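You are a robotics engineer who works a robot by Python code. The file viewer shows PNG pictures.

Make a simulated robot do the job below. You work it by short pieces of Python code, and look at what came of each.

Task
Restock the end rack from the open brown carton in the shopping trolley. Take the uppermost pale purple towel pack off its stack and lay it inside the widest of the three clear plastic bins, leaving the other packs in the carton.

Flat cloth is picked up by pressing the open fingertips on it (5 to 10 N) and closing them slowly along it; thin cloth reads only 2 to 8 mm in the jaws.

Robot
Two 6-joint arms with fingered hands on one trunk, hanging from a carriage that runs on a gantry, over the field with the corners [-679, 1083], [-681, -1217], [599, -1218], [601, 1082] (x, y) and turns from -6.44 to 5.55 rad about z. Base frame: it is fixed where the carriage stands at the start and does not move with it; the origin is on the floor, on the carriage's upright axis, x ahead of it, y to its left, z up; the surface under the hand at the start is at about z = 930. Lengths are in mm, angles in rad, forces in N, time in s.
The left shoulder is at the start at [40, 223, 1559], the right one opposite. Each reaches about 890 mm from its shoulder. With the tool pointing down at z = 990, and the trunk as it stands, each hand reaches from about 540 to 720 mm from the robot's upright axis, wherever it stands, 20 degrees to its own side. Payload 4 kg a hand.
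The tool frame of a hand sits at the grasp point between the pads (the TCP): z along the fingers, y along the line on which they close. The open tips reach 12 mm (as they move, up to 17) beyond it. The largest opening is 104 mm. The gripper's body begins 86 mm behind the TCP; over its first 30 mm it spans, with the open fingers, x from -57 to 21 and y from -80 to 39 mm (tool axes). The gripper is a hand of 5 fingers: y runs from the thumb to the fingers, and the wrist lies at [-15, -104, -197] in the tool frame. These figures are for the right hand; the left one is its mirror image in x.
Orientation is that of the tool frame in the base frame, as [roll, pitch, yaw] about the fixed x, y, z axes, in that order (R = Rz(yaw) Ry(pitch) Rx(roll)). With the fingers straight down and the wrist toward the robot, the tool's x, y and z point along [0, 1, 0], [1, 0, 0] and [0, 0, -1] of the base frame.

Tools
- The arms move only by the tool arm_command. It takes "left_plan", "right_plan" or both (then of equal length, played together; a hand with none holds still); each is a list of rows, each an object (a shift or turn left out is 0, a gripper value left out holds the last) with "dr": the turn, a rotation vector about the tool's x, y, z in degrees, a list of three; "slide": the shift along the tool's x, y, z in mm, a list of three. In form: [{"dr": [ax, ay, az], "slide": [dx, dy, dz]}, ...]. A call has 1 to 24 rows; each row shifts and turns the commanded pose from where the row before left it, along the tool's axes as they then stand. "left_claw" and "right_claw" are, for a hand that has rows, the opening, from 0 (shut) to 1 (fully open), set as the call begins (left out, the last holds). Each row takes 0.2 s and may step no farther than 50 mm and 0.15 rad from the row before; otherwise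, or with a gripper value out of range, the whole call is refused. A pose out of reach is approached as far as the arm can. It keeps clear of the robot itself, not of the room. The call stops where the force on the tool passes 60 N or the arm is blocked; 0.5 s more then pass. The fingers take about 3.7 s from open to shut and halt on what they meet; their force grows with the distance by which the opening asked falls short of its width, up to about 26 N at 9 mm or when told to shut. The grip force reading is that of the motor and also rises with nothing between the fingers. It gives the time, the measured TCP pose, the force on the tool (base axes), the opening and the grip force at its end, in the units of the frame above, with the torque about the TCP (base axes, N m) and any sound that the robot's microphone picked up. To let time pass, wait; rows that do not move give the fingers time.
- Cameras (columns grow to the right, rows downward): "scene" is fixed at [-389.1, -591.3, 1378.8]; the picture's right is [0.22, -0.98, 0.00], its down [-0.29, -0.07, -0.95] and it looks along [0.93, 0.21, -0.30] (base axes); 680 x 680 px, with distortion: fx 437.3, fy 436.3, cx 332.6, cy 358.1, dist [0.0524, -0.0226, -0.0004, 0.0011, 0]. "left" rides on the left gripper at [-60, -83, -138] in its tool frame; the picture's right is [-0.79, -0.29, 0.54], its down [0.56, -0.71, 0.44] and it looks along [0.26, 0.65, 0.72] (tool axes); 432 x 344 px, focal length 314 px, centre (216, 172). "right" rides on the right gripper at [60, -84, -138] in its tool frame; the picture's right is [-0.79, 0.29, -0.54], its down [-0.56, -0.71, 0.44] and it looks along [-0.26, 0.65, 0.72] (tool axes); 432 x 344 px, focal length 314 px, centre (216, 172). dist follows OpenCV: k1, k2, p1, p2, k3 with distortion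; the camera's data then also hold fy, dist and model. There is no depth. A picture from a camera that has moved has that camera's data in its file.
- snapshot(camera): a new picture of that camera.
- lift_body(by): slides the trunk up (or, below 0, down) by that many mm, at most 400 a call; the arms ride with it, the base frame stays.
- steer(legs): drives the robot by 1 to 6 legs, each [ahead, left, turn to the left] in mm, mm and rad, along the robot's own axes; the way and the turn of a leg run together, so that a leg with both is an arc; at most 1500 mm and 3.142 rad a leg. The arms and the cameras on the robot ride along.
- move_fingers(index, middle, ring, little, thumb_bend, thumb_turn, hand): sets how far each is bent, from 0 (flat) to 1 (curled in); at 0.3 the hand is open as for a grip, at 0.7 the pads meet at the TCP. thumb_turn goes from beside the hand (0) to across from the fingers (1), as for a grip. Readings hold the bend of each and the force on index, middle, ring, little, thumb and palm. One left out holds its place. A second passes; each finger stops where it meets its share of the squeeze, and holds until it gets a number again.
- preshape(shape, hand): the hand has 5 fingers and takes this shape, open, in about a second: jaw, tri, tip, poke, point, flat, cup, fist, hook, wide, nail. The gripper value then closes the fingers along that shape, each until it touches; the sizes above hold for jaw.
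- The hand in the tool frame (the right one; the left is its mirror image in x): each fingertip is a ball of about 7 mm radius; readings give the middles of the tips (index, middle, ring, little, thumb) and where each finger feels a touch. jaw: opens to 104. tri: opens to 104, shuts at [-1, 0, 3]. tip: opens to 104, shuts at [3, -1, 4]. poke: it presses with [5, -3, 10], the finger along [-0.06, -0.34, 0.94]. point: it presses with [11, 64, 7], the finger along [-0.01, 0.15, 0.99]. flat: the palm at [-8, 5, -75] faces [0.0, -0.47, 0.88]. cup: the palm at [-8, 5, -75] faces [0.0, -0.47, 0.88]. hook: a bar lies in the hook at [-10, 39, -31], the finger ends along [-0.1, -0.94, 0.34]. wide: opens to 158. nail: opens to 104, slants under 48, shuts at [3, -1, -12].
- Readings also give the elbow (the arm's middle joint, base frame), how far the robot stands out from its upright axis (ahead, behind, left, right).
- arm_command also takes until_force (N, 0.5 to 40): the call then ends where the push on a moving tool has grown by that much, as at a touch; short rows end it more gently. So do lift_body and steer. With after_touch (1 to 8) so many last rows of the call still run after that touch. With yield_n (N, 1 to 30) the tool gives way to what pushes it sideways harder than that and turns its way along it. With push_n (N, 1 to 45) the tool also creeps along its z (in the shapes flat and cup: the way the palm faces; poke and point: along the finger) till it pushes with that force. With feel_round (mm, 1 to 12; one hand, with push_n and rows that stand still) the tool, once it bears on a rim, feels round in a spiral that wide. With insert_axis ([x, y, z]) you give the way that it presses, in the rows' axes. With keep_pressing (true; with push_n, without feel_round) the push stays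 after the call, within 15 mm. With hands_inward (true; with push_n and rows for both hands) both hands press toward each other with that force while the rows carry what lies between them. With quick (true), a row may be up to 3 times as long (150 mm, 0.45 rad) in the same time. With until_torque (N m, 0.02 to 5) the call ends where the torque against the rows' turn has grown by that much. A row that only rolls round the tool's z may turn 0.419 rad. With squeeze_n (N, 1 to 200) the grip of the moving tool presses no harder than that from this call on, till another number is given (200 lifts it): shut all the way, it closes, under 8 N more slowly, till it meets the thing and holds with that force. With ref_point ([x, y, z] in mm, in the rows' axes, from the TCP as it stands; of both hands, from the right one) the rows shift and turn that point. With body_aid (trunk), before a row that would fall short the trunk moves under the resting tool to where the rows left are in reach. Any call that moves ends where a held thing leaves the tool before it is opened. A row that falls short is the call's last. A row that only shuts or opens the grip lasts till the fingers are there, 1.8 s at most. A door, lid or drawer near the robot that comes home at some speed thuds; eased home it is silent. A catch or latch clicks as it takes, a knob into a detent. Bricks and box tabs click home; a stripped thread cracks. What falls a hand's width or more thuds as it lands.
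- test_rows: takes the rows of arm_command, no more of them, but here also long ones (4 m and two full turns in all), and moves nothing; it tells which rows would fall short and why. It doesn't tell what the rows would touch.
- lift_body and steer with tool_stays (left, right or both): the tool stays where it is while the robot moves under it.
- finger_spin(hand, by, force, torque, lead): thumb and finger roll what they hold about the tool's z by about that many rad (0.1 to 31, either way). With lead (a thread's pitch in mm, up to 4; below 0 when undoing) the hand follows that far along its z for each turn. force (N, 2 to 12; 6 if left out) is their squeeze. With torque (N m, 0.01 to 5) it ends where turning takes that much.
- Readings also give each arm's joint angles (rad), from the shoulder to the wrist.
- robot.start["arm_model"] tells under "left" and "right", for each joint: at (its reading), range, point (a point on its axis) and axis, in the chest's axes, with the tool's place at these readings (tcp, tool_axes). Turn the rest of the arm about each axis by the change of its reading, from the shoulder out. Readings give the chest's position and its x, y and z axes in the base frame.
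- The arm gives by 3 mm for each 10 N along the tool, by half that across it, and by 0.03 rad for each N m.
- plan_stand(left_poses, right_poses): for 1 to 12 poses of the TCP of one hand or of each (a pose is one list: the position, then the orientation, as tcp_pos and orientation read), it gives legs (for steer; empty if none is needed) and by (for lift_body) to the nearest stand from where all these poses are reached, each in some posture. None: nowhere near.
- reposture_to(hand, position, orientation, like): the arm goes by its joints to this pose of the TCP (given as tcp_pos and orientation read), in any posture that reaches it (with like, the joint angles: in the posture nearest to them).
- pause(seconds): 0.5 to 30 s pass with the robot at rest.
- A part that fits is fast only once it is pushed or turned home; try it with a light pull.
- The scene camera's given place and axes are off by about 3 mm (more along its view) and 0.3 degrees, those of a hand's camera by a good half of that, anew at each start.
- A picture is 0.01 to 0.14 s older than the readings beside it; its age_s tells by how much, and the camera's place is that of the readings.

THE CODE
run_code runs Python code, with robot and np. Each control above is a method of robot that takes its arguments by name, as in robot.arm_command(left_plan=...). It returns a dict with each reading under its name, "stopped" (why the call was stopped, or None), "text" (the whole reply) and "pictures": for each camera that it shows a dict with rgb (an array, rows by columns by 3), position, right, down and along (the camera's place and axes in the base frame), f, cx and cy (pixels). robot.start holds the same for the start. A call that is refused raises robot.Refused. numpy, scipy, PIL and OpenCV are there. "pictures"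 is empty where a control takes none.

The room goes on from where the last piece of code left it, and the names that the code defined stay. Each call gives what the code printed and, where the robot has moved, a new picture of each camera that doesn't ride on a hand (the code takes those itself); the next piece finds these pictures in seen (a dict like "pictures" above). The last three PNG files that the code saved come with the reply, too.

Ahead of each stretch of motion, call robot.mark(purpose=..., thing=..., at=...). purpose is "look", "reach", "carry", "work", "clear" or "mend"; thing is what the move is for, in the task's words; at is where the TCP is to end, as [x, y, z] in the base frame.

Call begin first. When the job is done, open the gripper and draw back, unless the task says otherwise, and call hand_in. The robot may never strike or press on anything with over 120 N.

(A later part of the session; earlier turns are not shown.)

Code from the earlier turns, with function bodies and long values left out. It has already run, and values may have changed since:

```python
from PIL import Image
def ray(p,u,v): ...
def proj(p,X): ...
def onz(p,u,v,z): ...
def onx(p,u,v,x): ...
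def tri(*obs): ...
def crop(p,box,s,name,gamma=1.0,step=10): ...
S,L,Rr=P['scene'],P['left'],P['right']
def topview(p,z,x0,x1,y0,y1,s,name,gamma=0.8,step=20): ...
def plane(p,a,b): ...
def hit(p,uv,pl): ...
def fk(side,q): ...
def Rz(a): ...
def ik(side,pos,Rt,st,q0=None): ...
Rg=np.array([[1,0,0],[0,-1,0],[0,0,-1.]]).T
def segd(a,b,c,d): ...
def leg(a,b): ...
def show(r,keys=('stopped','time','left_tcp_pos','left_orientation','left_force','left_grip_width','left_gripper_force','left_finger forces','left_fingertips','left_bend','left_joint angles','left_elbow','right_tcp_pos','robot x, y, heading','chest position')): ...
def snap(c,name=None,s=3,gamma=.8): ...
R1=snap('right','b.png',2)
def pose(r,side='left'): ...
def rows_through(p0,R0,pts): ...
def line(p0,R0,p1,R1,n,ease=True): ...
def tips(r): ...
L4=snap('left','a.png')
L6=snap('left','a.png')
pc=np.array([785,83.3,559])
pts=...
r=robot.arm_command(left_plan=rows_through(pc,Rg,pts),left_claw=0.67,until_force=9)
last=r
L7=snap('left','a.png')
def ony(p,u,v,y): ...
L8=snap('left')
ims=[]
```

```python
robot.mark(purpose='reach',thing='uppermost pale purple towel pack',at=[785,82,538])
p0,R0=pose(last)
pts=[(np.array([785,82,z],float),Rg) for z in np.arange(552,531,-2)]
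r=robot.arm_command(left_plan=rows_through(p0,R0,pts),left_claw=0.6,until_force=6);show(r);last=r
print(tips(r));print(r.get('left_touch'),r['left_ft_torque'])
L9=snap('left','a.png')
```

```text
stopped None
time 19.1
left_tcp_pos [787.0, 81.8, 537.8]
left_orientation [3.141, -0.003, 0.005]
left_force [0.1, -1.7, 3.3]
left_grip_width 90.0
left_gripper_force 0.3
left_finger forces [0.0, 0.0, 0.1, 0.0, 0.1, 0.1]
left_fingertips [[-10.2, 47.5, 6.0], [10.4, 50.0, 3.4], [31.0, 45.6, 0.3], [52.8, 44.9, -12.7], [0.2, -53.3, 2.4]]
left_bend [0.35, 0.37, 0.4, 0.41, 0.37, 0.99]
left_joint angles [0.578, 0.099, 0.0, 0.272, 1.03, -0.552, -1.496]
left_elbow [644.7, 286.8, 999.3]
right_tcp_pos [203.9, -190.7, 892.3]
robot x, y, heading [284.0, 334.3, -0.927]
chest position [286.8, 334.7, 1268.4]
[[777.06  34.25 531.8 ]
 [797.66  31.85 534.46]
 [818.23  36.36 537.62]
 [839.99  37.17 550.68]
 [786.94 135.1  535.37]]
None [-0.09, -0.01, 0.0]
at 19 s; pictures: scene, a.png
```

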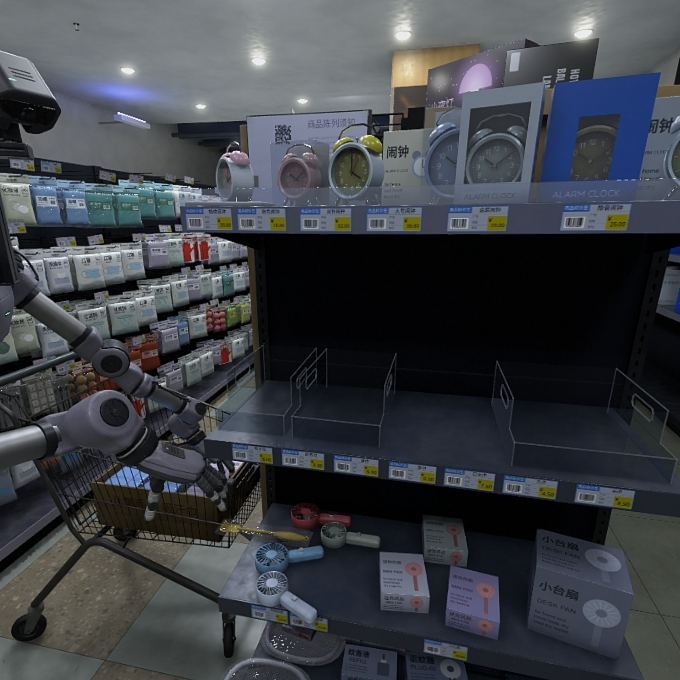

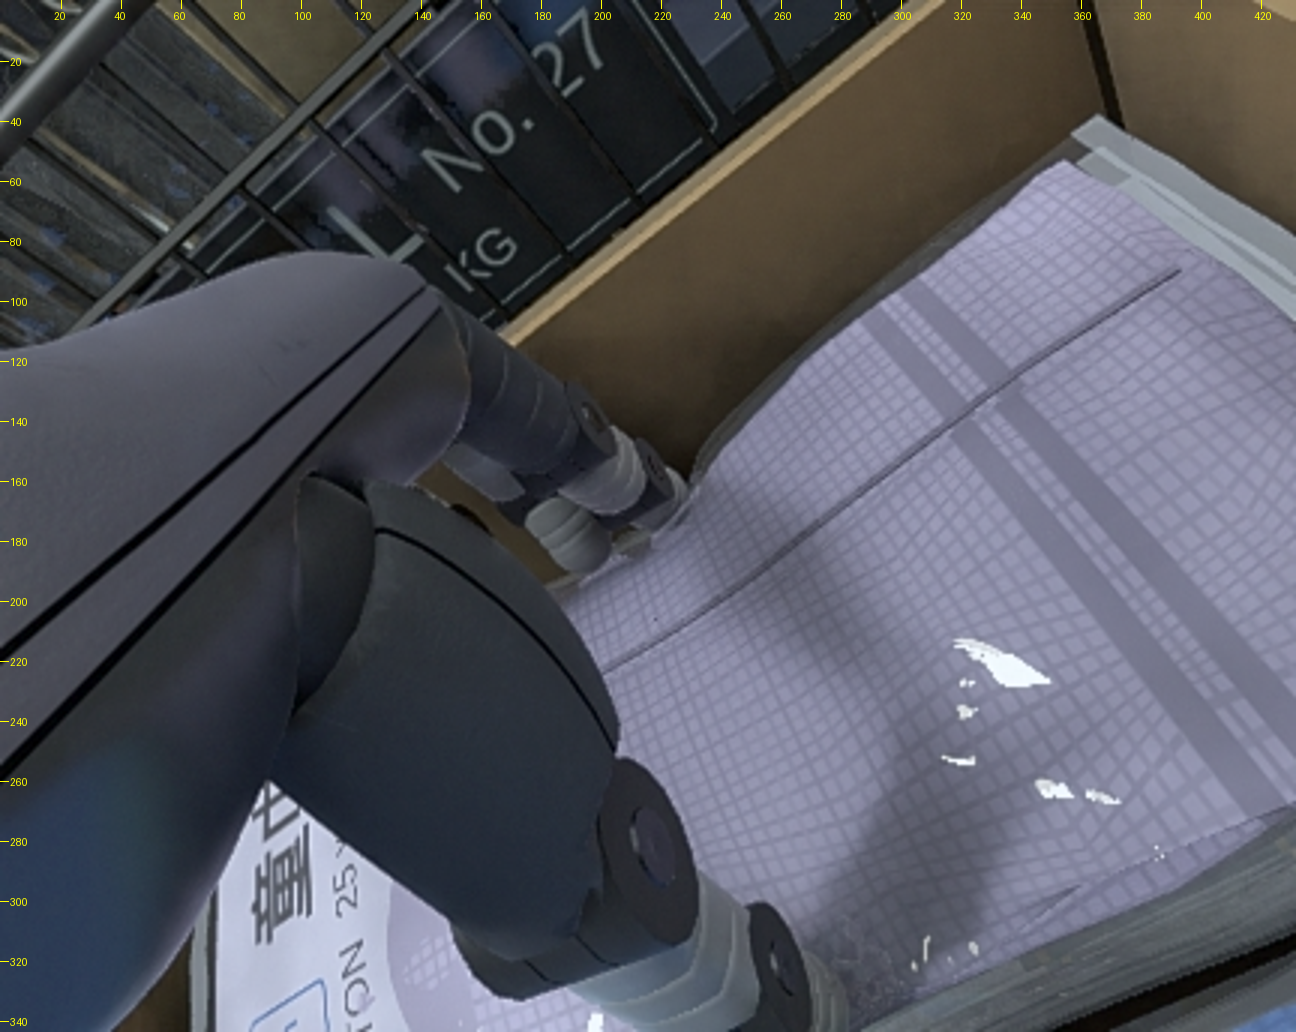

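```python
still=lambda n:[{'slide':[0,0,0]} for _ in range(n)]
r=robot.arm_command(left_plan=still(18),left_claw=0.0,squeeze_n=18);show(r);last=r
print(tips(r));print(r.get('left_touch'),r['left_ft_torque'])
L10=snap('left','a.png')
```

```text
stopped None
time 23.4
left_tcp_pos [785.4, 82.6, 536.8]
left_orientation [-3.138, 0.0, 0.003]
left_force [1.4, -0.5, 3.2]
left_grip_width 5.7
left_gripper_force 18.2
left_finger forces [0.1, 0.0, 0.0, 0.0, 0.0, 0.0]
left_fingertips [[-5.6, 10.5, 4.5], [9.7, 9.1, 4.2], [26.1, 4.1, 1.8], [44.0, 5.5, -12.0], [-0.5, -4.0, 0.0]]
left_bend [0.67, 0.69, 0.71, 0.71, 0.68, 1.0]
left_joint angles [0.578, 0.099, 0.0, 0.271, 1.023, -0.553, -1.491]
left_elbow [643.8, 287.7, 998.9]
right_tcp_pos [204.0, -190.6, 892.3]
robot x, y, heading [284.0, 334.3, -0.927]
chest position [286.9, 334.8, 1268.4]
[[779.83  72.1  532.26]
 [795.13  73.54 532.57]
 [811.51  78.58 534.99]
 [829.42  77.19 548.78]
 [784.89  86.6  536.81]]
None [0.0, 0.0, -0.02]
at 24 s; pictures: scene, a.png
```

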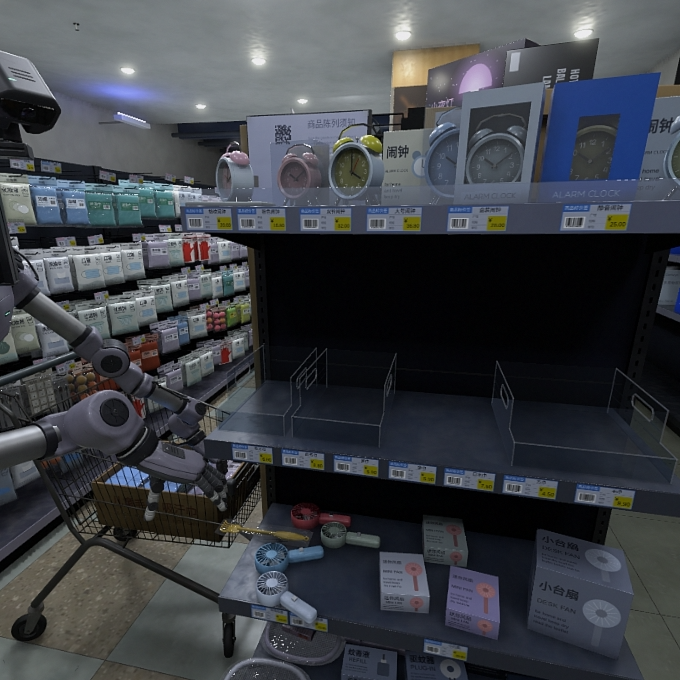

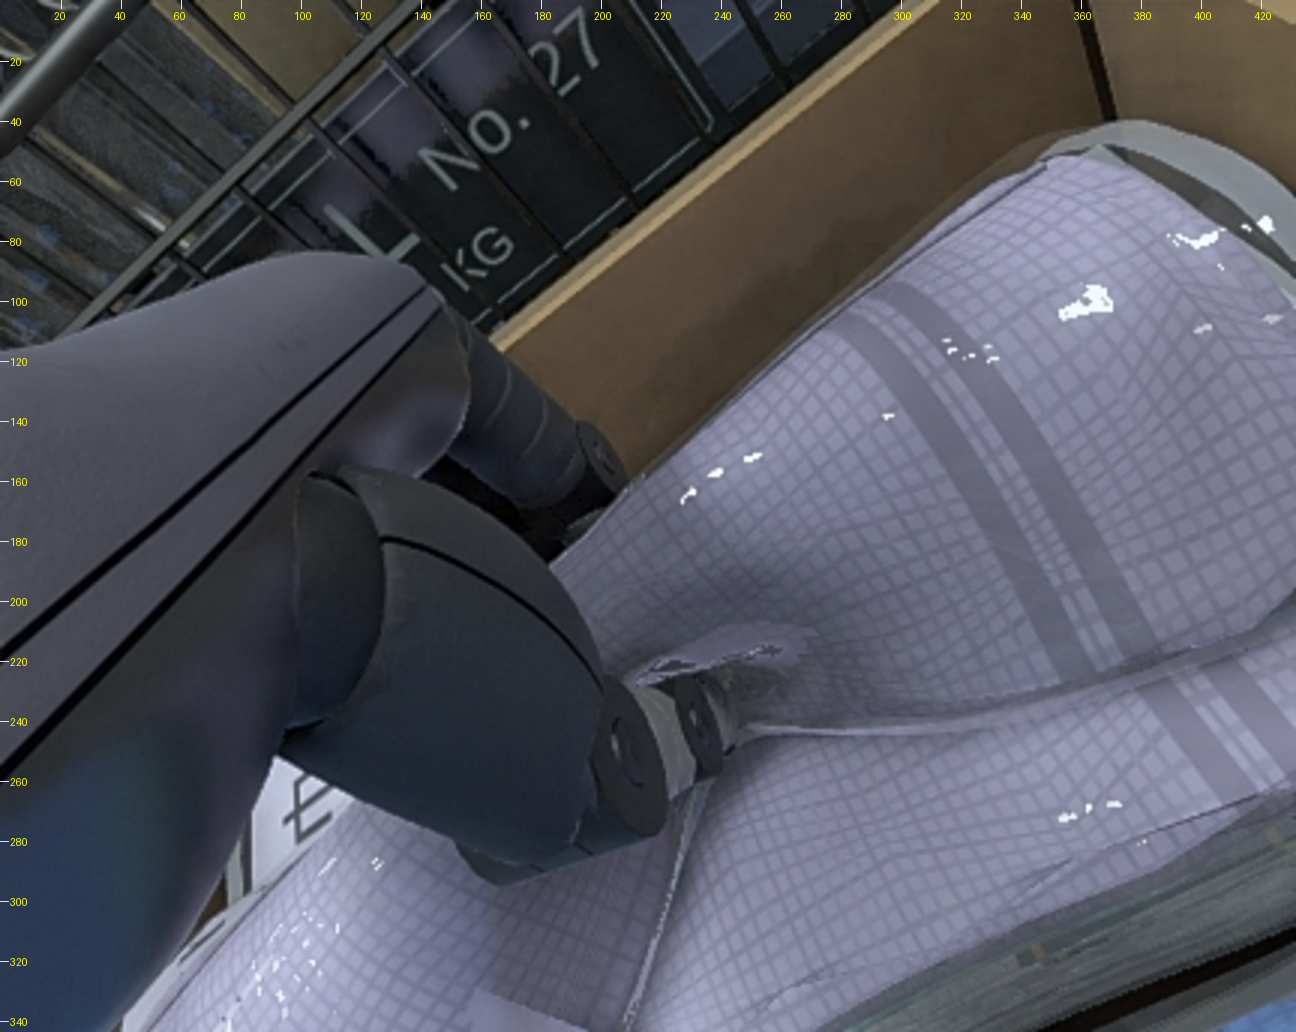

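```python
robot.mark(purpose='carry',thing='uppermost pale purple towel pack',at=[785,82,700])
p0,R0=pose(last)
zs=[541,547,555,565,577,592,610,630,650,670,688,700]
pts=[(np.array([785,82,z],float),Rg) for z in zs]
r=robot.arm_command(left_plan=rows_through(p0,R0,pts));show(r);last=r
print(r.get('left_touch'),r['left_ft_torque'])
L11=snap('left','a.png');S11=snap('scene');crop(S11,(70,350,290,570),5,'b.png',0.7)
```

```text
stopped None
time 26.6
left_tcp_pos [783.7, 83.2, 701.7]
left_orientation [-3.138, 0.0, 0.003]
left_force [-0.6, -0.6, 0.2]
left_grip_width 5.3
left_gripper_force 17.8
left_finger forces [0.0, 0.1, 0.0, 0.0, 0.1, 0.0]
left_fingertips [[-5.6, 10.5, 4.5], [10.8, 8.5, 3.9], [26.1, 4.1, 1.8], [44.2, 4.8, -11.5], [-1.7, -3.5, 0.8]]
left_bend [0.67, 0.69, 0.71, 0.71, 0.68, 1.0]
left_joint angles [0.127, 0.099, 0.0, 1.51, 0.508, -1.134, -0.724]
left_elbow [561.8, 398.8, 932.6]
right_tcp_pos [203.7, -190.4, 892.2]
robot x, y, heading [284.0, 334.3, -0.927]
chest position [286.6, 334.9, 1268.4]
None [0.01, 0.01, -0.03]
at 28 s; pictures: scene, a.png, b.png
```

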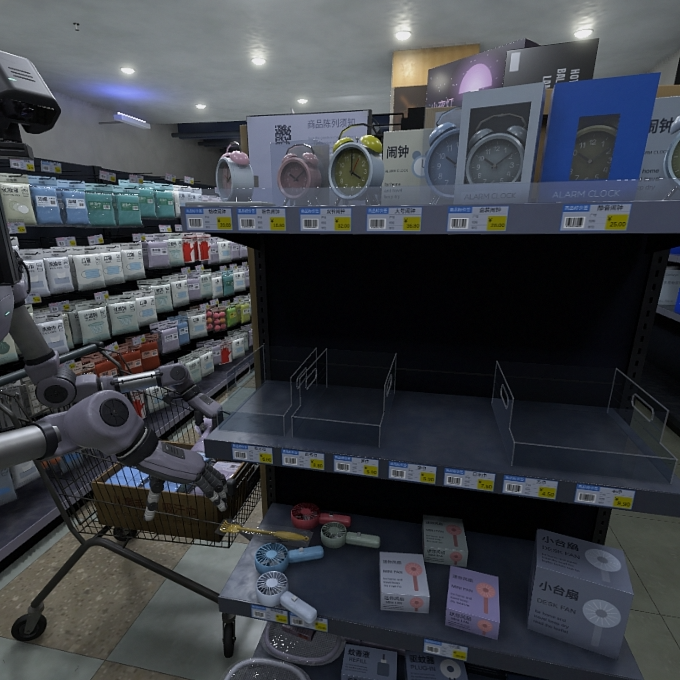

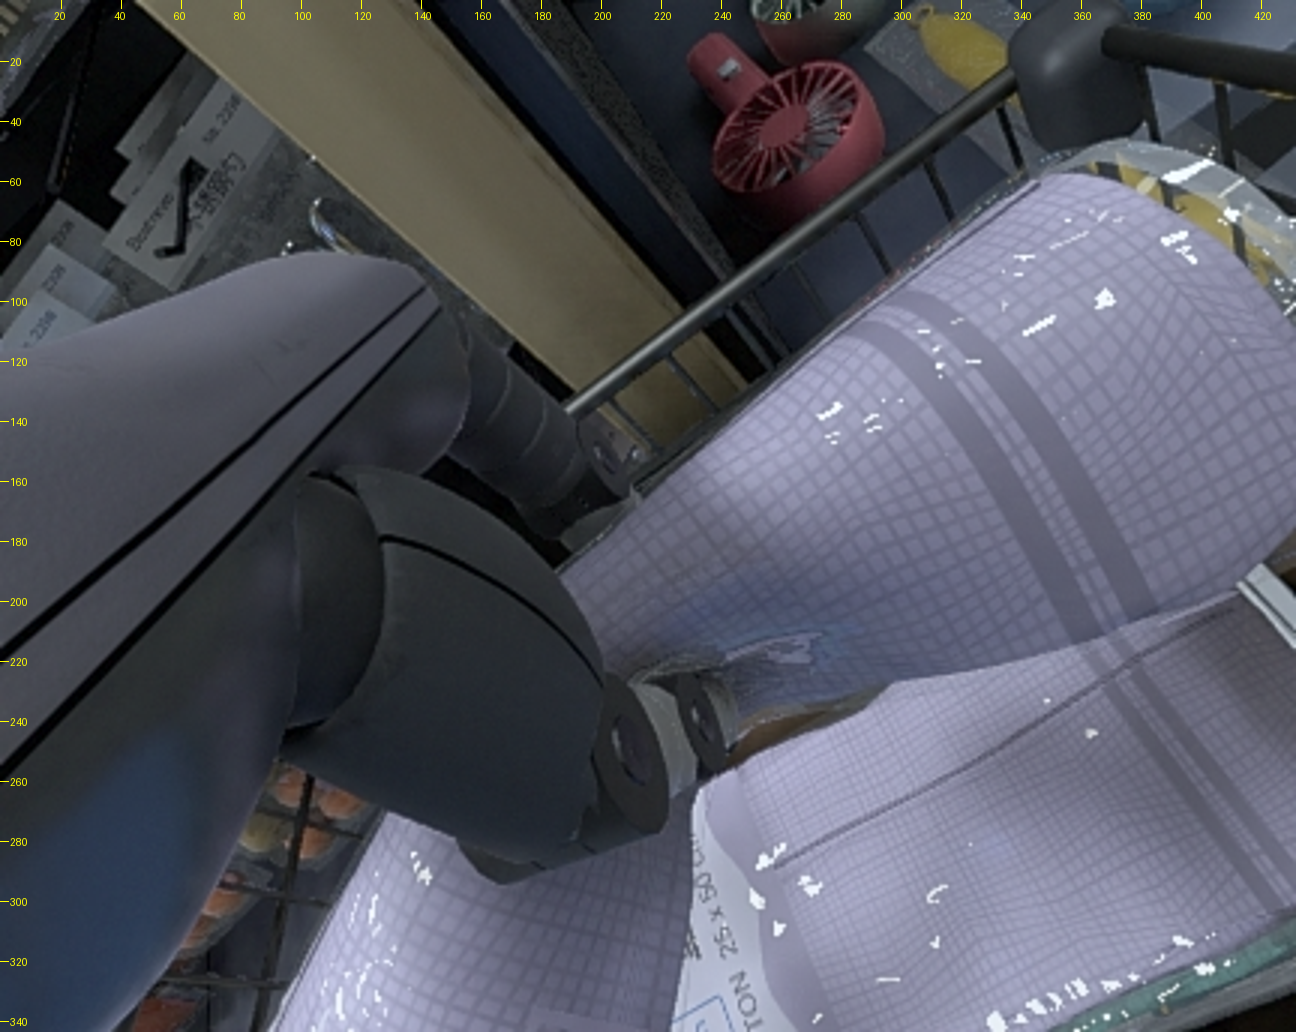

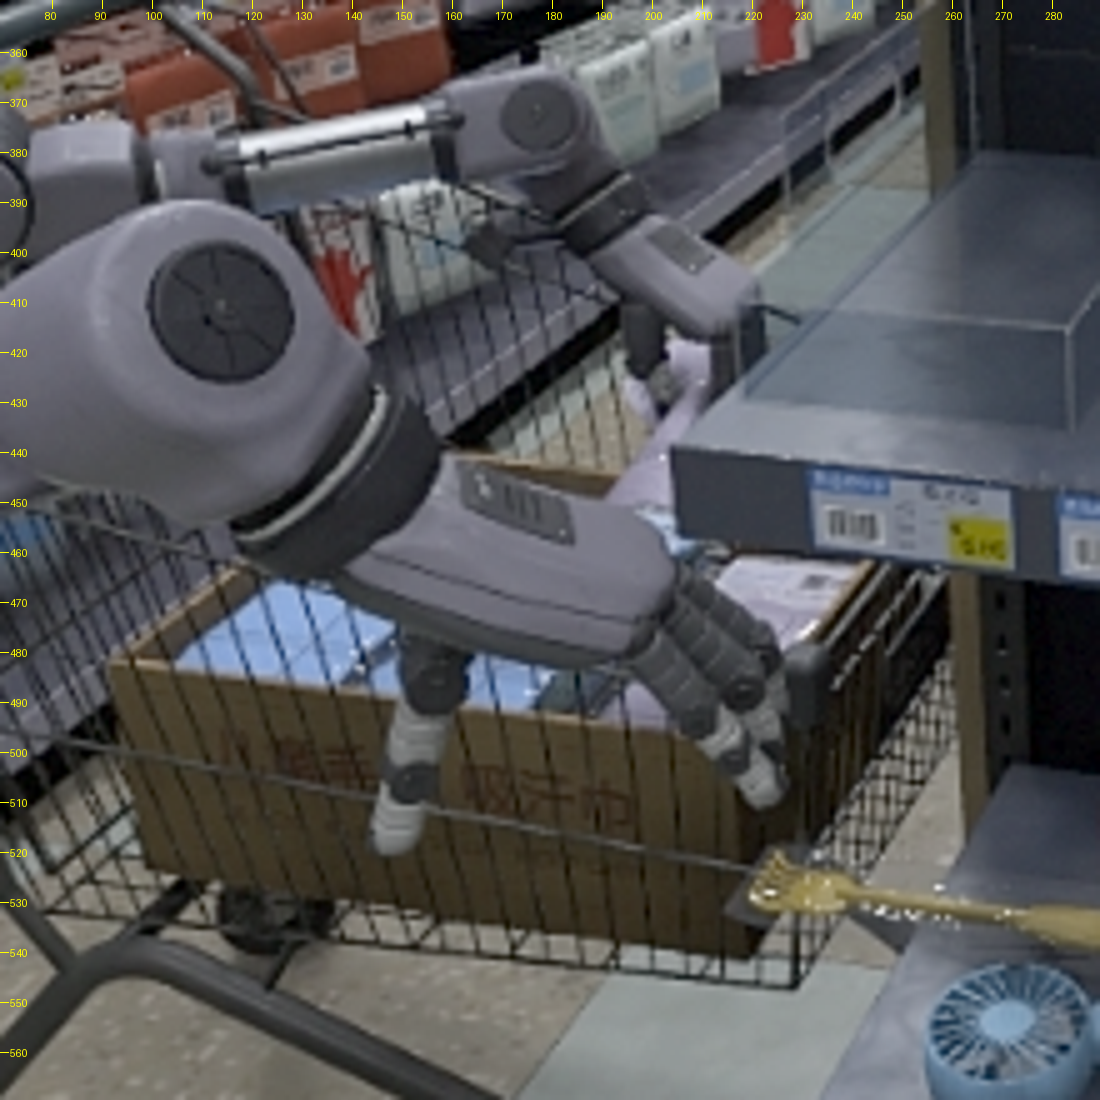

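```python
def arc(a,l,n=8):
    out=[]
    for s in np.linspace(0,1,n+1)[1:]:
        th=l[2]*s;d=Rz(a[2]+th/2)[:2,:2]@(np.array(l[:2])*s)*np.sinc(th/2/np.pi)
        out.append([a[0]+d[0],a[1]+d[1],a[2]+th])
    return out
W=[last['robot x, y, heading'],[-90,70,-.35],[-150,-200,-.15],[-150,-700,-.15],[-78,-903,-.35]]
legs=[leg(a,b) for a,b in zip(W,W[1:])]
Rb=Rz(.35)@Rg;pb=np.array([330,140,0.])
for a,l in zip(W,legs):
    for s in arc(a,l,4):
        f=lambda p:(Rz(s[2])@p+[s[0],s[1],0])[:2].round()
        print(np.round(s,2),'packend',f(pb+Rb@[145,-55,0]),f(pb+Rb@[145,55,0]),'rfing',f([444,-360,0]),'relbow',f([-22,-533,0]))
for cz in (1490,1520):
  for p in ([280,-885,1045],[535,-885,1030],[535,-885,950]):
    q,e,pts=ik('left',p,Rg,(-78,-903,-.35,cz));print(cz,p,q,round(e,1),pts[3].round())
print('right aisle floor edge',onz(S,679,385,0),onz(S,655,358,0))
print('bin3 FL',tri((S,513.5,442),(R1,288,76)), onz(R1,288,76,988),onz(R1,307,56,1057),onz(R1,355,58,1057))
print('things right',onz(R1,415,108,150),onz(R1,415,108,500))
R2=snap('right','a.png',2)
```

```text
[177.11 289.26  -0.78] packend [665. 145.] [618.  45.] rfing [ 238. -279.] relbow [-214.  -73.]
[ 77.8  229.31  -0.64] packend [581. 157.] [550.  51.] rfing [ 220. -324.] relbow [-258. -186.]
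[-11.85 155.72  -0.49] packend [496. 156.] [481.  47.] rfing [ 208. -372.] relbow [-284. -303.]
[-90.    70.    -0.35] packend [413. 143.] [413.  33.] rfing [ 204. -420.] relbow [-293. -423.]
[-110.05    3.71   -0.3 ] packend [389. 102.] [394.  -8.] rfing [ 208. -471.] relbow [-289. -499.]
[-126.76  -63.5    -0.25] packend [366.  60.] [377. -50.] rfing [ 214. -522.] relbow [-280. -574.]
[-140.08 -131.46   -0.2 ] packend [346.  16.] [363. -93.] rfing [ 224. -572.] relbow [-268. -649.]
[-150.   -200.     -0.15] packend [328. -28.] [ 350. -136.] rfing [ 235. -622.] relbow [-251. -724.]
[-150.   -325.     -0.15] packend [ 328. -153.] [ 350. -261.] rfing [ 235. -747.] relbow [-251. -849.]
[-150.   -450.     -0.15] packend [ 328. -278.] [ 350. -386.] rfing [ 235. -872.] relbow [-251. -974.]
[-150.   -575.     -0.15] packend [ 328. -403.] [ 350. -511.] rfing [ 235. -997.] relbow [ -251. -1099.]
[-150.   -700.     -0.15] packend [ 328. -528.] [ 350. -636.] rfing [  235. -1122.] relbow [ -251. -1224.]
[-128.21 -749.34   -0.2 ] packend [ 358. -602.] [ 375. -710.] rfing [  235. -1190.] relbow [ -256. -1267.]
[-108.92 -799.7    -0.25] packend [ 384. -676.] [ 395. -786.] rfing [  232. -1258.] relbow [ -262. -1311.]
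[ -92.17 -850.96   -0.3 ] packend [ 407. -753.] [ 412. -862.] rfing [  226. -1326.] relbow [ -271. -1354.]
[ -78.   -903.     -0.35] packend [ 425. -830.] [ 425. -940.] rfing [  216. -1393.] relbow [ -281. -1396.]
1490 [280, -885, 1045] [-0.17 -0.19  0.    2.26  0.45 -1.85 -1.09] 0.0 [ -10. -758. 1151.]
1490 [535, -885, 1030] [ 0.52  0.12  0.    1.33  0.72 -1.6  -1.16] 0.0 [ 233. -734. 1208.]
1490 [535, -885, 950] [ 0.54  0.11  0.    1.03  0.72 -1.4  -1.33] 0.0 [ 238. -742. 1212.]
1520 [280, -885, 1045] [-0.19 -0.17  0.    2.18  0.46 -1.75 -1.13] 0.0 [ -17. -749. 1181.]
1520 [535, -885, 1030] [ 0.51  0.12  0.    1.23  0.71 -1.53 -1.22] 0.0 [ 233. -736. 1237.]
1520 [535, -885, 950] [ 0.58  0.1   0.    0.87  0.73 -1.31 -1.41] 0.0 [ 248. -748. 1250.]
right aisle floor edge [ 3807.16 -2721.64     0.  ] [ 4648.21 -2881.5      0.  ]
bin3 FL (array([ 459.9, -772.1,  964.8]), [7.5, 7.5]) [ 450.23 -741.71  988.  ] [ 446.99 -722.92 1057.  ] [ 446.19 -969.98 1057.  ]
things right [  489.95 -4864.47   150.  ] [  403.6 -3437.5   500. ]
at 28 s; pictures: a.png
```

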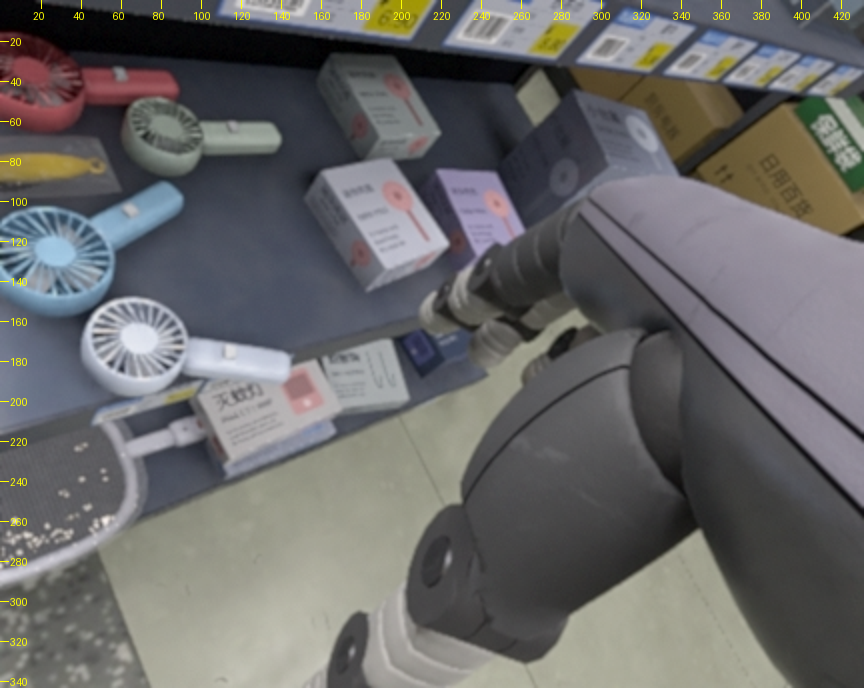

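```python
crop(R1,(300,0,432,130),6,'a.png',.7);crop(R2,(280,0,432,130),6,'b.png',.7)
print(tri((R1,355,82),(R2,398,50)))
for p,uv in [(R1,(355,82)),(R1,(400,10)),(R1,(431,10)),(R1,(431,60)),(R2,(398,50)),(R2,(415,116))]:
    o,d=ray(p,*uv);print(uv,o,d,[ony(p,*uv,y).round() for y in (-1300,-1600,-2000)])
```

```text
(array([  657.5, -2178.2,   617.8]), [1.7, 1.7])
(355, 82) [ 200.9  -87.8 1321.6] [ 0.2  -0.93 -0.31] [array([  467., -1300.,   913.]), array([  532., -1600.,   812.]), array([  620., -2000.,   678.])]
(400, 10) [ 200.9  -87.8 1321.6] [ 0.29 -0.95 -0.14] [array([  568., -1300.,  1145.]), array([  659., -1600.,  1101.]), array([  780., -2000.,  1043.])]
(431, 10) [ 200.9  -87.8 1321.6] [ 0.24 -0.97 -0.09] [array([  505., -1300.,  1205.]), array([  580., -1600.,  1177.]), array([  680., -2000.,  1138.])]
(431, 60) [ 200.9  -87.8 1321.6] [ 0.14 -0.98 -0.15] [array([  378., -1300.,  1134.]), array([  421., -1600.,  1087.]), array([  480., -2000.,  1025.])]
(398, 50) [ 200.6  -86.5 1030.9] [ 0.21 -0.96 -0.19] [array([  465., -1300.,   791.]), array([  530., -1600.,   732.]), array([  617., -2000.,   653.])]
(415, 116) [ 200.6  -86.5 1030.9] [ 0.04 -0.97 -0.25] [array([  250., -1300.,   724.]), array([  262., -1600.,   648.]), array([  278., -2000.,   547.])]
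at 28 s; pictures: a.png, b.png
```

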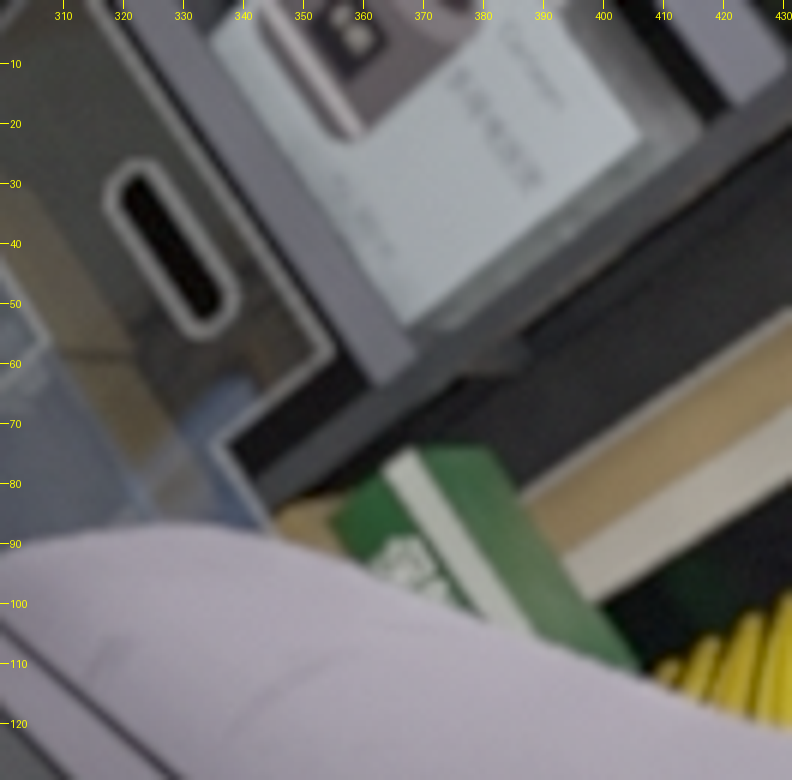

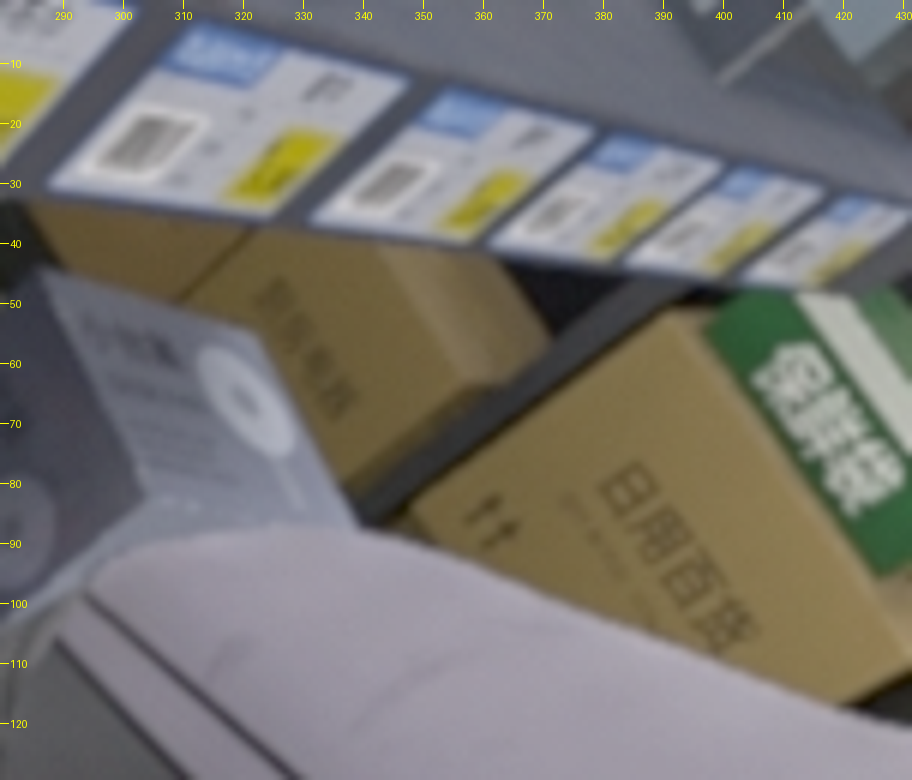

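```python
robot.mark(purpose='carry',thing='pale purple towel pack to the widest clear bin',at=[535,-885,960])
r=robot.lift_body(by=240);print(r['stopped'],r['left_tcp_pos'],r['left_grip_width'])
if r['stopped'] is None:
    s=r['robot x, y, heading'];p0,R0=pose(r)
    p1=Rz(s[2])@pb+[s[0],s[1],1050];R1_=Rz(s[2])@Rb
    rows=rows_through(p0,R0,line(p0,R0,p1,R1_,10))
    t=robot.test_rows(left_plan=rows);print(t['text'][:200])
    if t['text'].startswith('every row'):
        r=robot.arm_command(left_plan=rows)
show(r);last=r
L12=snap('left','a.png',2);S12=snap('scene');crop(S12,(0,230,290,570),4,'b.png',0.7)
```

```text
None [785.0, 82.6, 939.8] 5.2
every row is in reach
left fingertips at the last pose, as now bent (base frame): [[582.0, 150.0, 1046.0], [597.0, 144.0, 1046.0], [613.0, 138.0, 1049.0], [627.0, 128.0, 1062.0], [594.0, 160.0, 1050.0
stopped None
time 34.6
left_tcp_pos [593.0, 157.2, 1050.1]
left_orientation [3.139, -0.005, -0.581]
left_force [0.3, 0.4, -0.6]
left_grip_width 4.5
left_gripper_force 17.7
left_finger forces [0.0, 0.0, 0.0, 0.0, 0.1, 0.1]
left_fingertips [[-5.6, 10.5, 4.5], [10.8, 8.5, 3.9], [26.0, 3.8, 0.0], [43.9, 4.3, -12.2], [-1.2, -2.8, 0.1]]
left_bend [0.67, 0.69, 0.71, 0.71, 0.69, 1.0]
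left_joint angles [-0.192, -0.19, 0.0, 2.232, 0.44, -1.805, -1.127]
left_elbow [417.8, 425.5, 1173.1]
right_tcp_pos [203.3, -190.8, 1131.3]
robot x, y, heading [284.0, 334.3, -0.927]
chest position [287.2, 335.5, 1508.2]
at 35 s; pictures: scene, a.png, b.png
```

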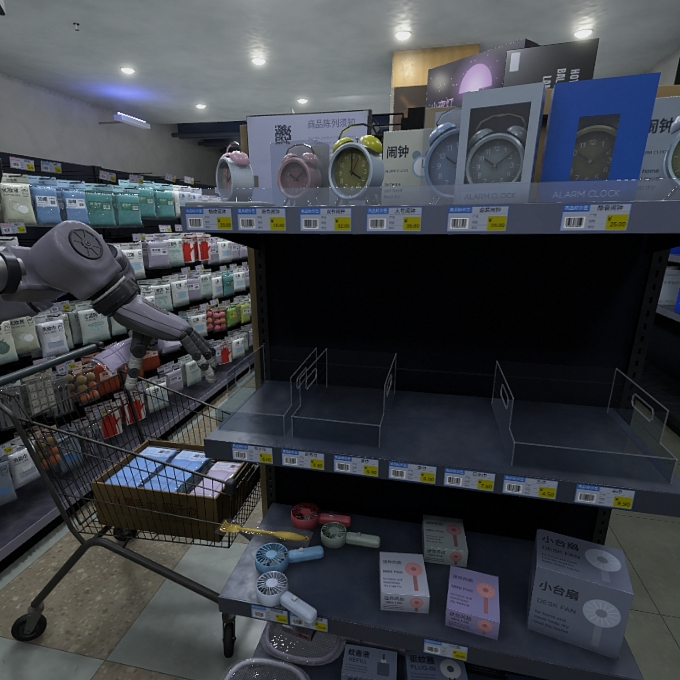

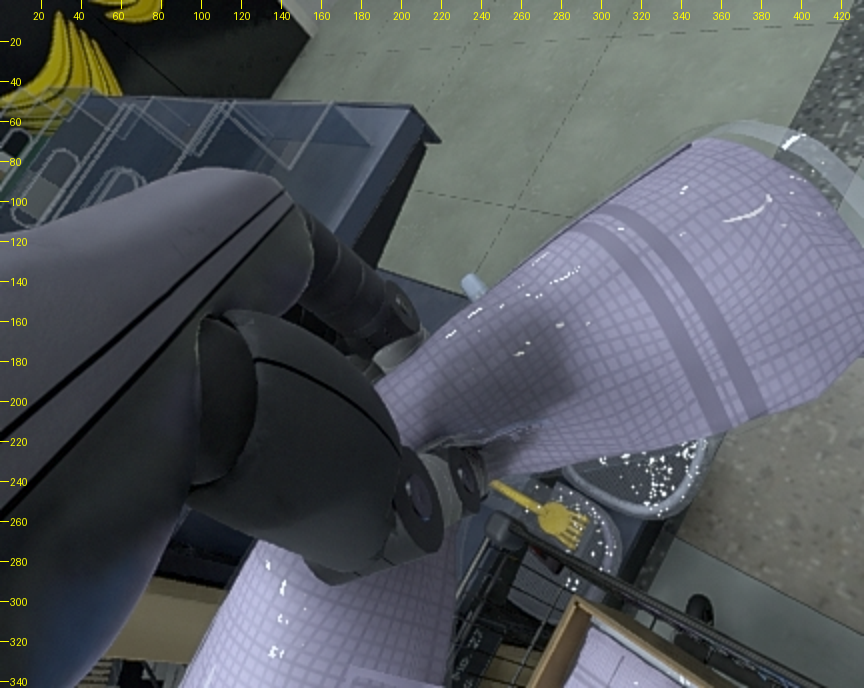

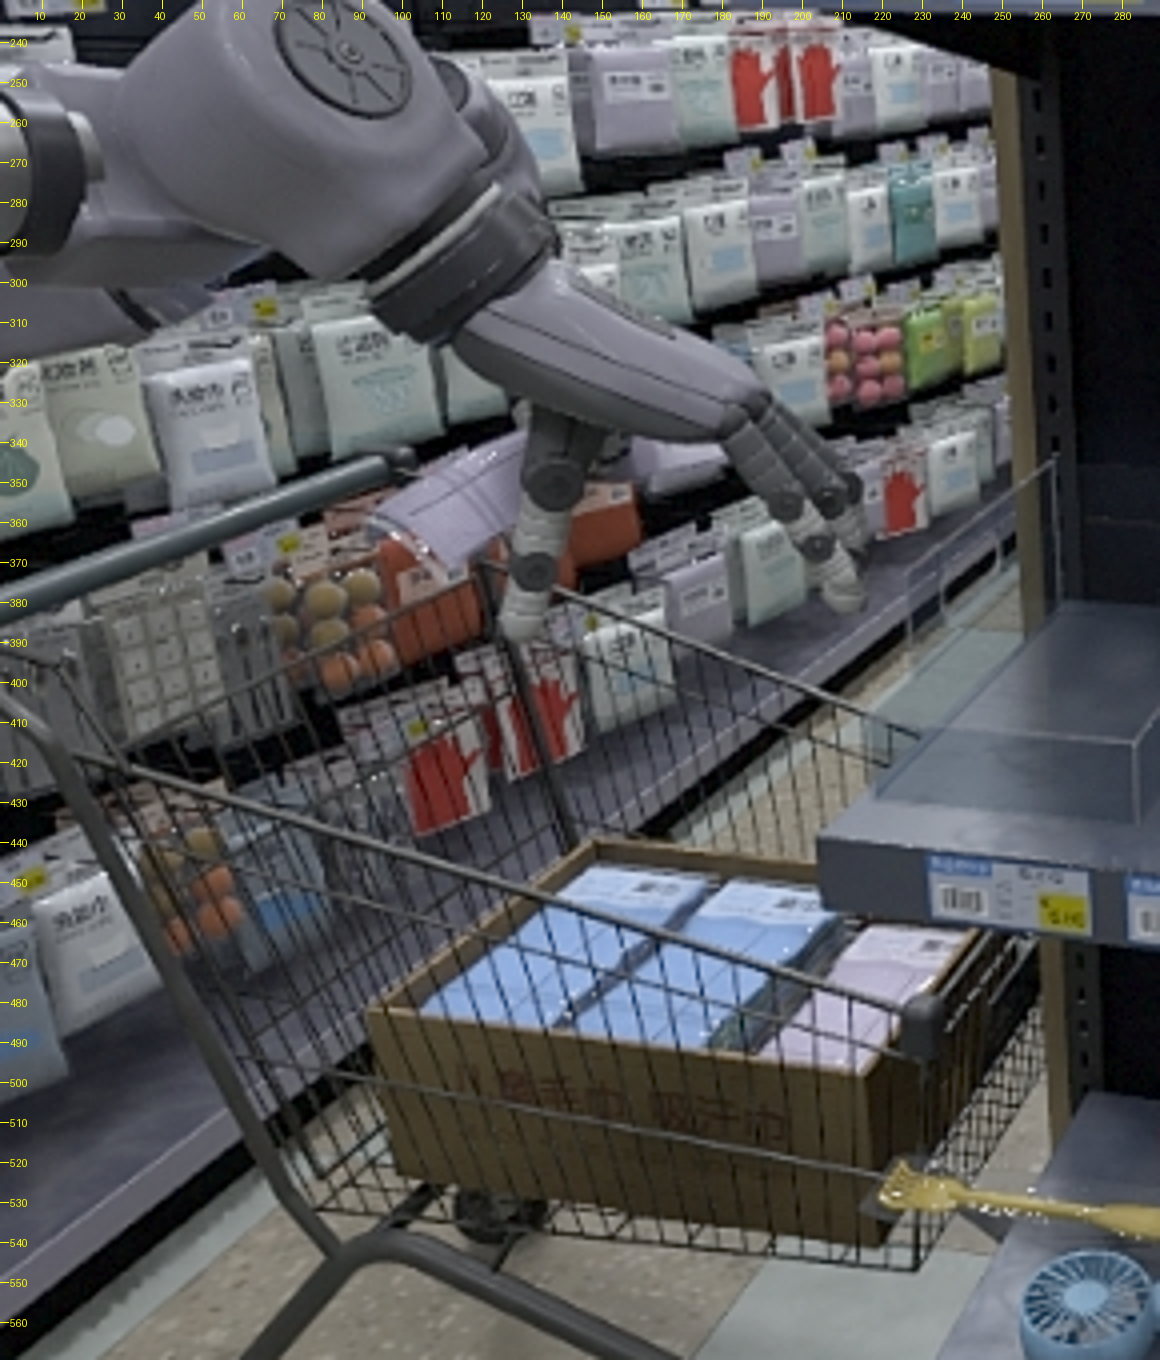

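```python
W=[last['robot x, y, heading'],[-90,70,-.35],[-150,-200,-.15],[-150,-700,-.15],[-85,-903,-.35]]
r=robot.steer(legs=[leg(a,b) for a,b in zip(W,W[1:])]);show(r);last=r
L13=snap('left','a.png',3,.7);S13=snap('scene');crop(S13,(400,220,680,540),4,'b.png',0.6)
```

```text
stopped None
time 46.7
left_tcp_pos [271.3, -894.9, 1050.1]
left_orientation [3.139, -0.006, 0.001]
left_force [0.5, 0.1, -0.1]
left_grip_width 4.6
left_gripper_force 18.0
left_finger forces [0.1, 0.1, 0.0, 0.0, 0.1, 0.0]
left_fingertips [[-5.6, 10.5, 4.5], [9.7, 9.0, 3.6], [26.0, 3.8, 0.0], [43.9, 4.3, -12.2], [-1.2, -2.8, 0.1]]
left_bend [0.67, 0.69, 0.71, 0.71, 0.69, 1.0]
left_joint angles [-0.19, -0.194, 0.0, 2.231, 0.438, -1.806, -1.129]
left_elbow [-25.0, -768.0, 1172.4]
right_tcp_pos [135.8, -1398.5, 1132.5]
robot x, y, heading [-81.7, -913.1, -0.346]
chest position [-81.6, -913.7, 1508.5]
at 48 s; pictures: scene, a.png, b.png
```

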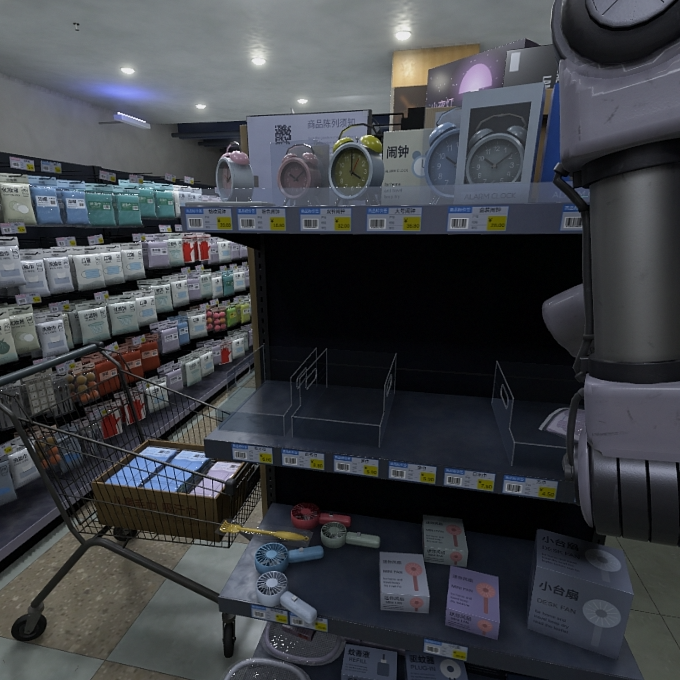

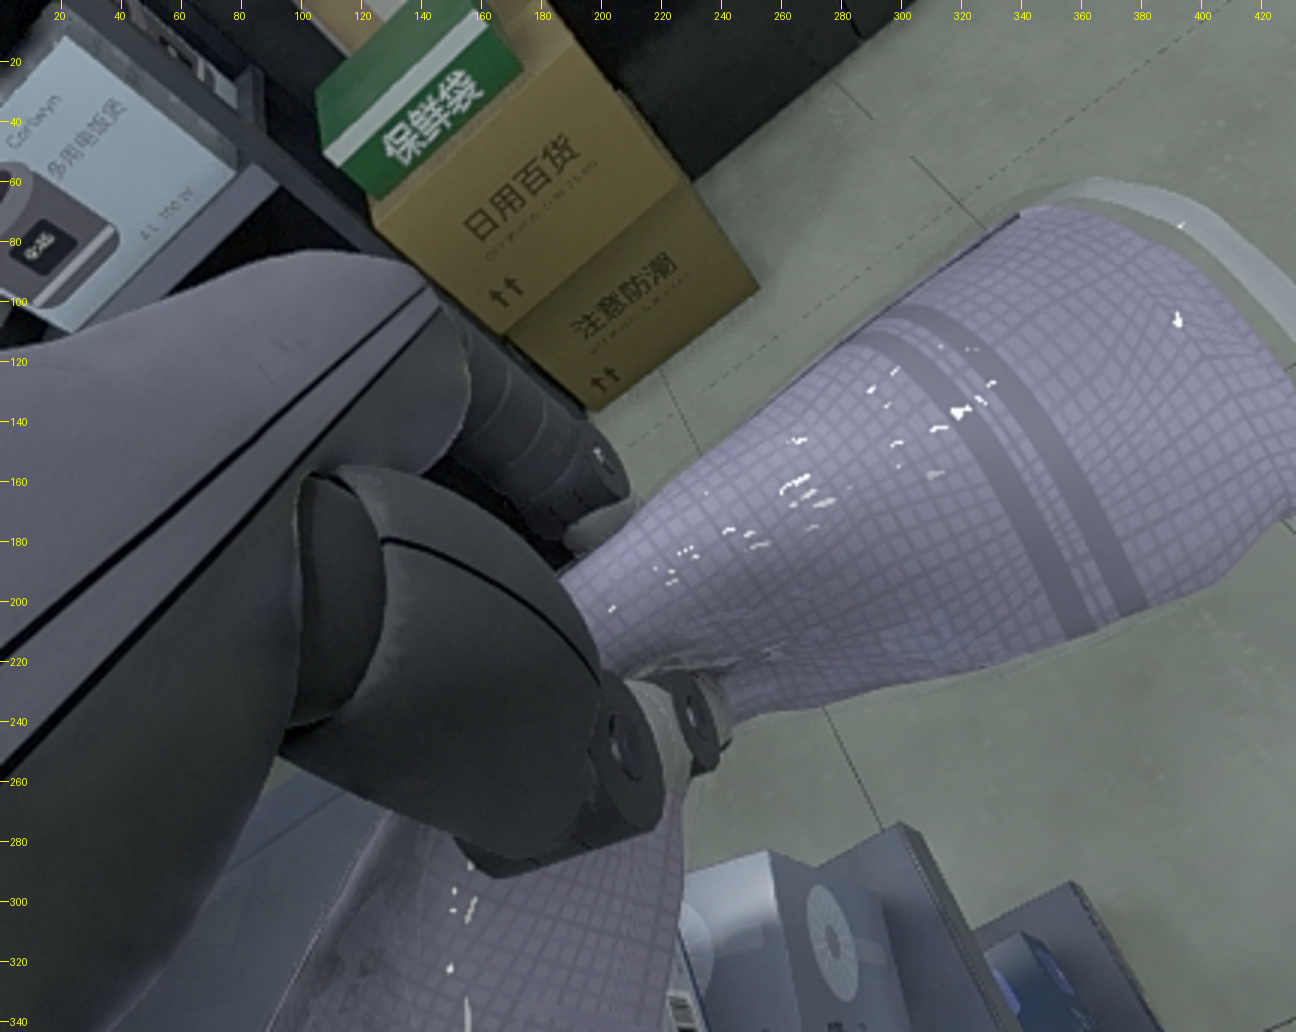

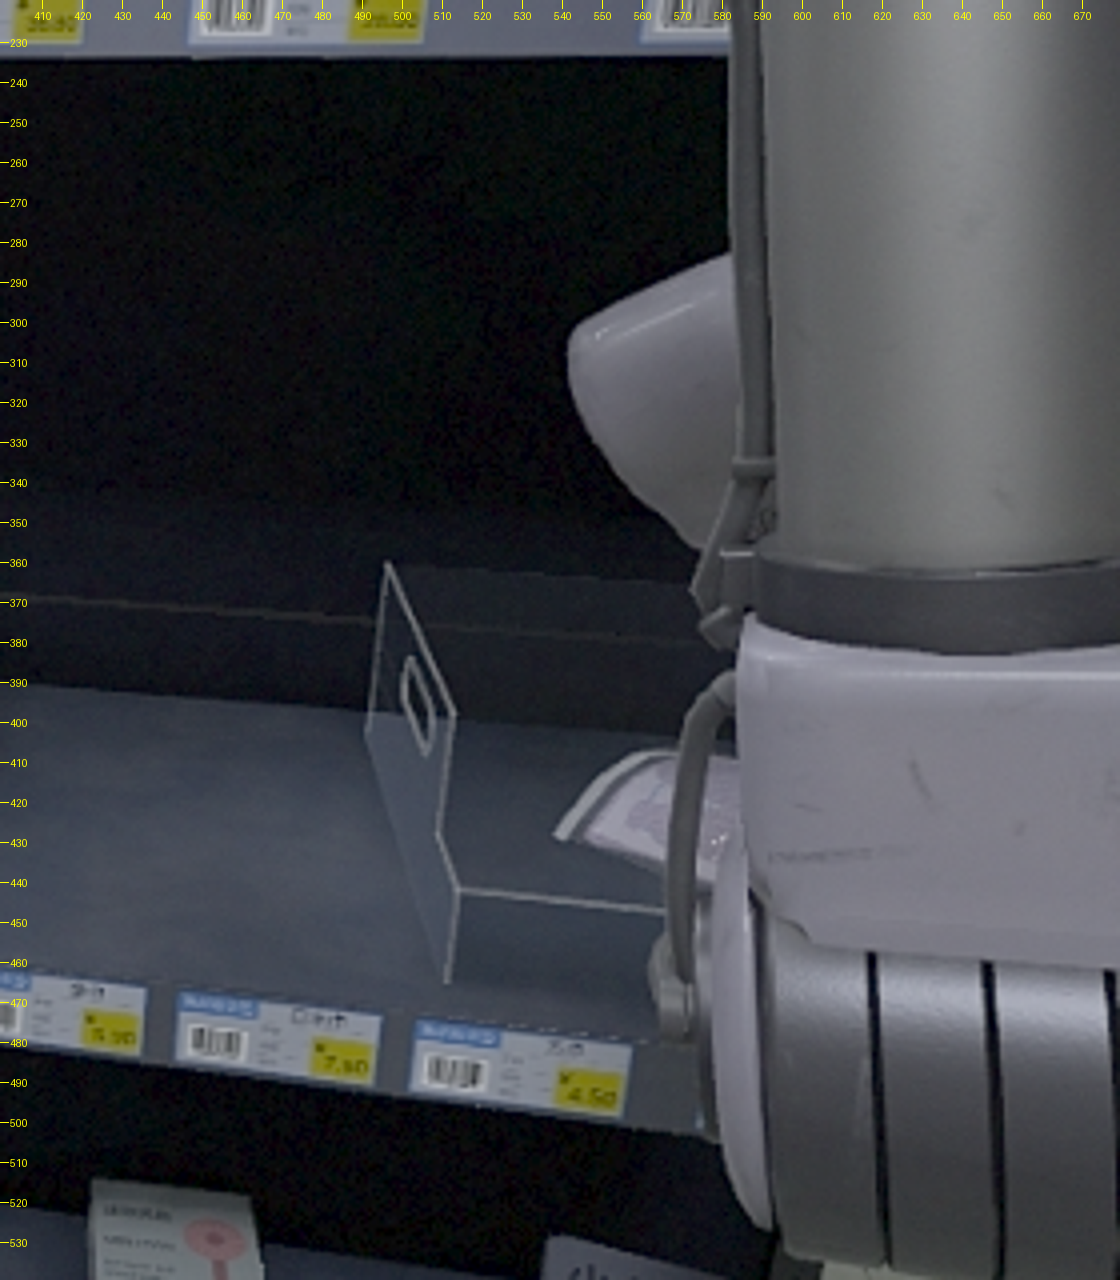

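```python
crop(L12,(0,30,230,130),6,'a.png',.6)
crop(R1,(80,0,380,140),5,'b.png',.7)
crop(S,(480,340,680,500),7,'c.png',.6)
for n,a,b in [('3L topfront',(512.5,398.5),(307,56)),('3L step',(509,428),(288,76)),('3R topfront',(667.5,410),(355,58)),('3R step',(660,442),(337,73)),('2R front',(379.3,425),(223,99)),('2L front',(292,416.3),(131,107)),('2R bot',(379,446.5),(210,115))]:
    print(n,tri((S,*a),(R1,*b)))
print(tri((Rr,76,226.5),(R1,131,107)),tri((Rr,66,240.5),(R1,120.5,126.5)))
```

```text
3L topfront (array([ 461.2, -758. , 1045.6]), [3.1, 3.1])
3L step (array([ 457. , -757.4,  983.8]), [3.7, 3.7])
3R topfront (array([  459.1, -1013.8,  1047.7]), [3.8, 3.8])
3R step (array([  458. , -1013.8,   985.4]), [2.9, 2.9])
2R front (array([ 414. , -506.5,  983.4]), [3.6, 3.6])
2L front (array([ 416.6, -321.3,  983.3]), [3.2, 3.2])
2R bot (array([ 411.6, -507.4,  936.3]), [3.7, 3.7])
(array([ 417.1, -322.2,  977.4]), [0.1, 0.1]) (array([ 415.4, -322.2,  929.1]), [0.0, 0.0])
at 48 s; pictures: a.png, b.png, c.png
```

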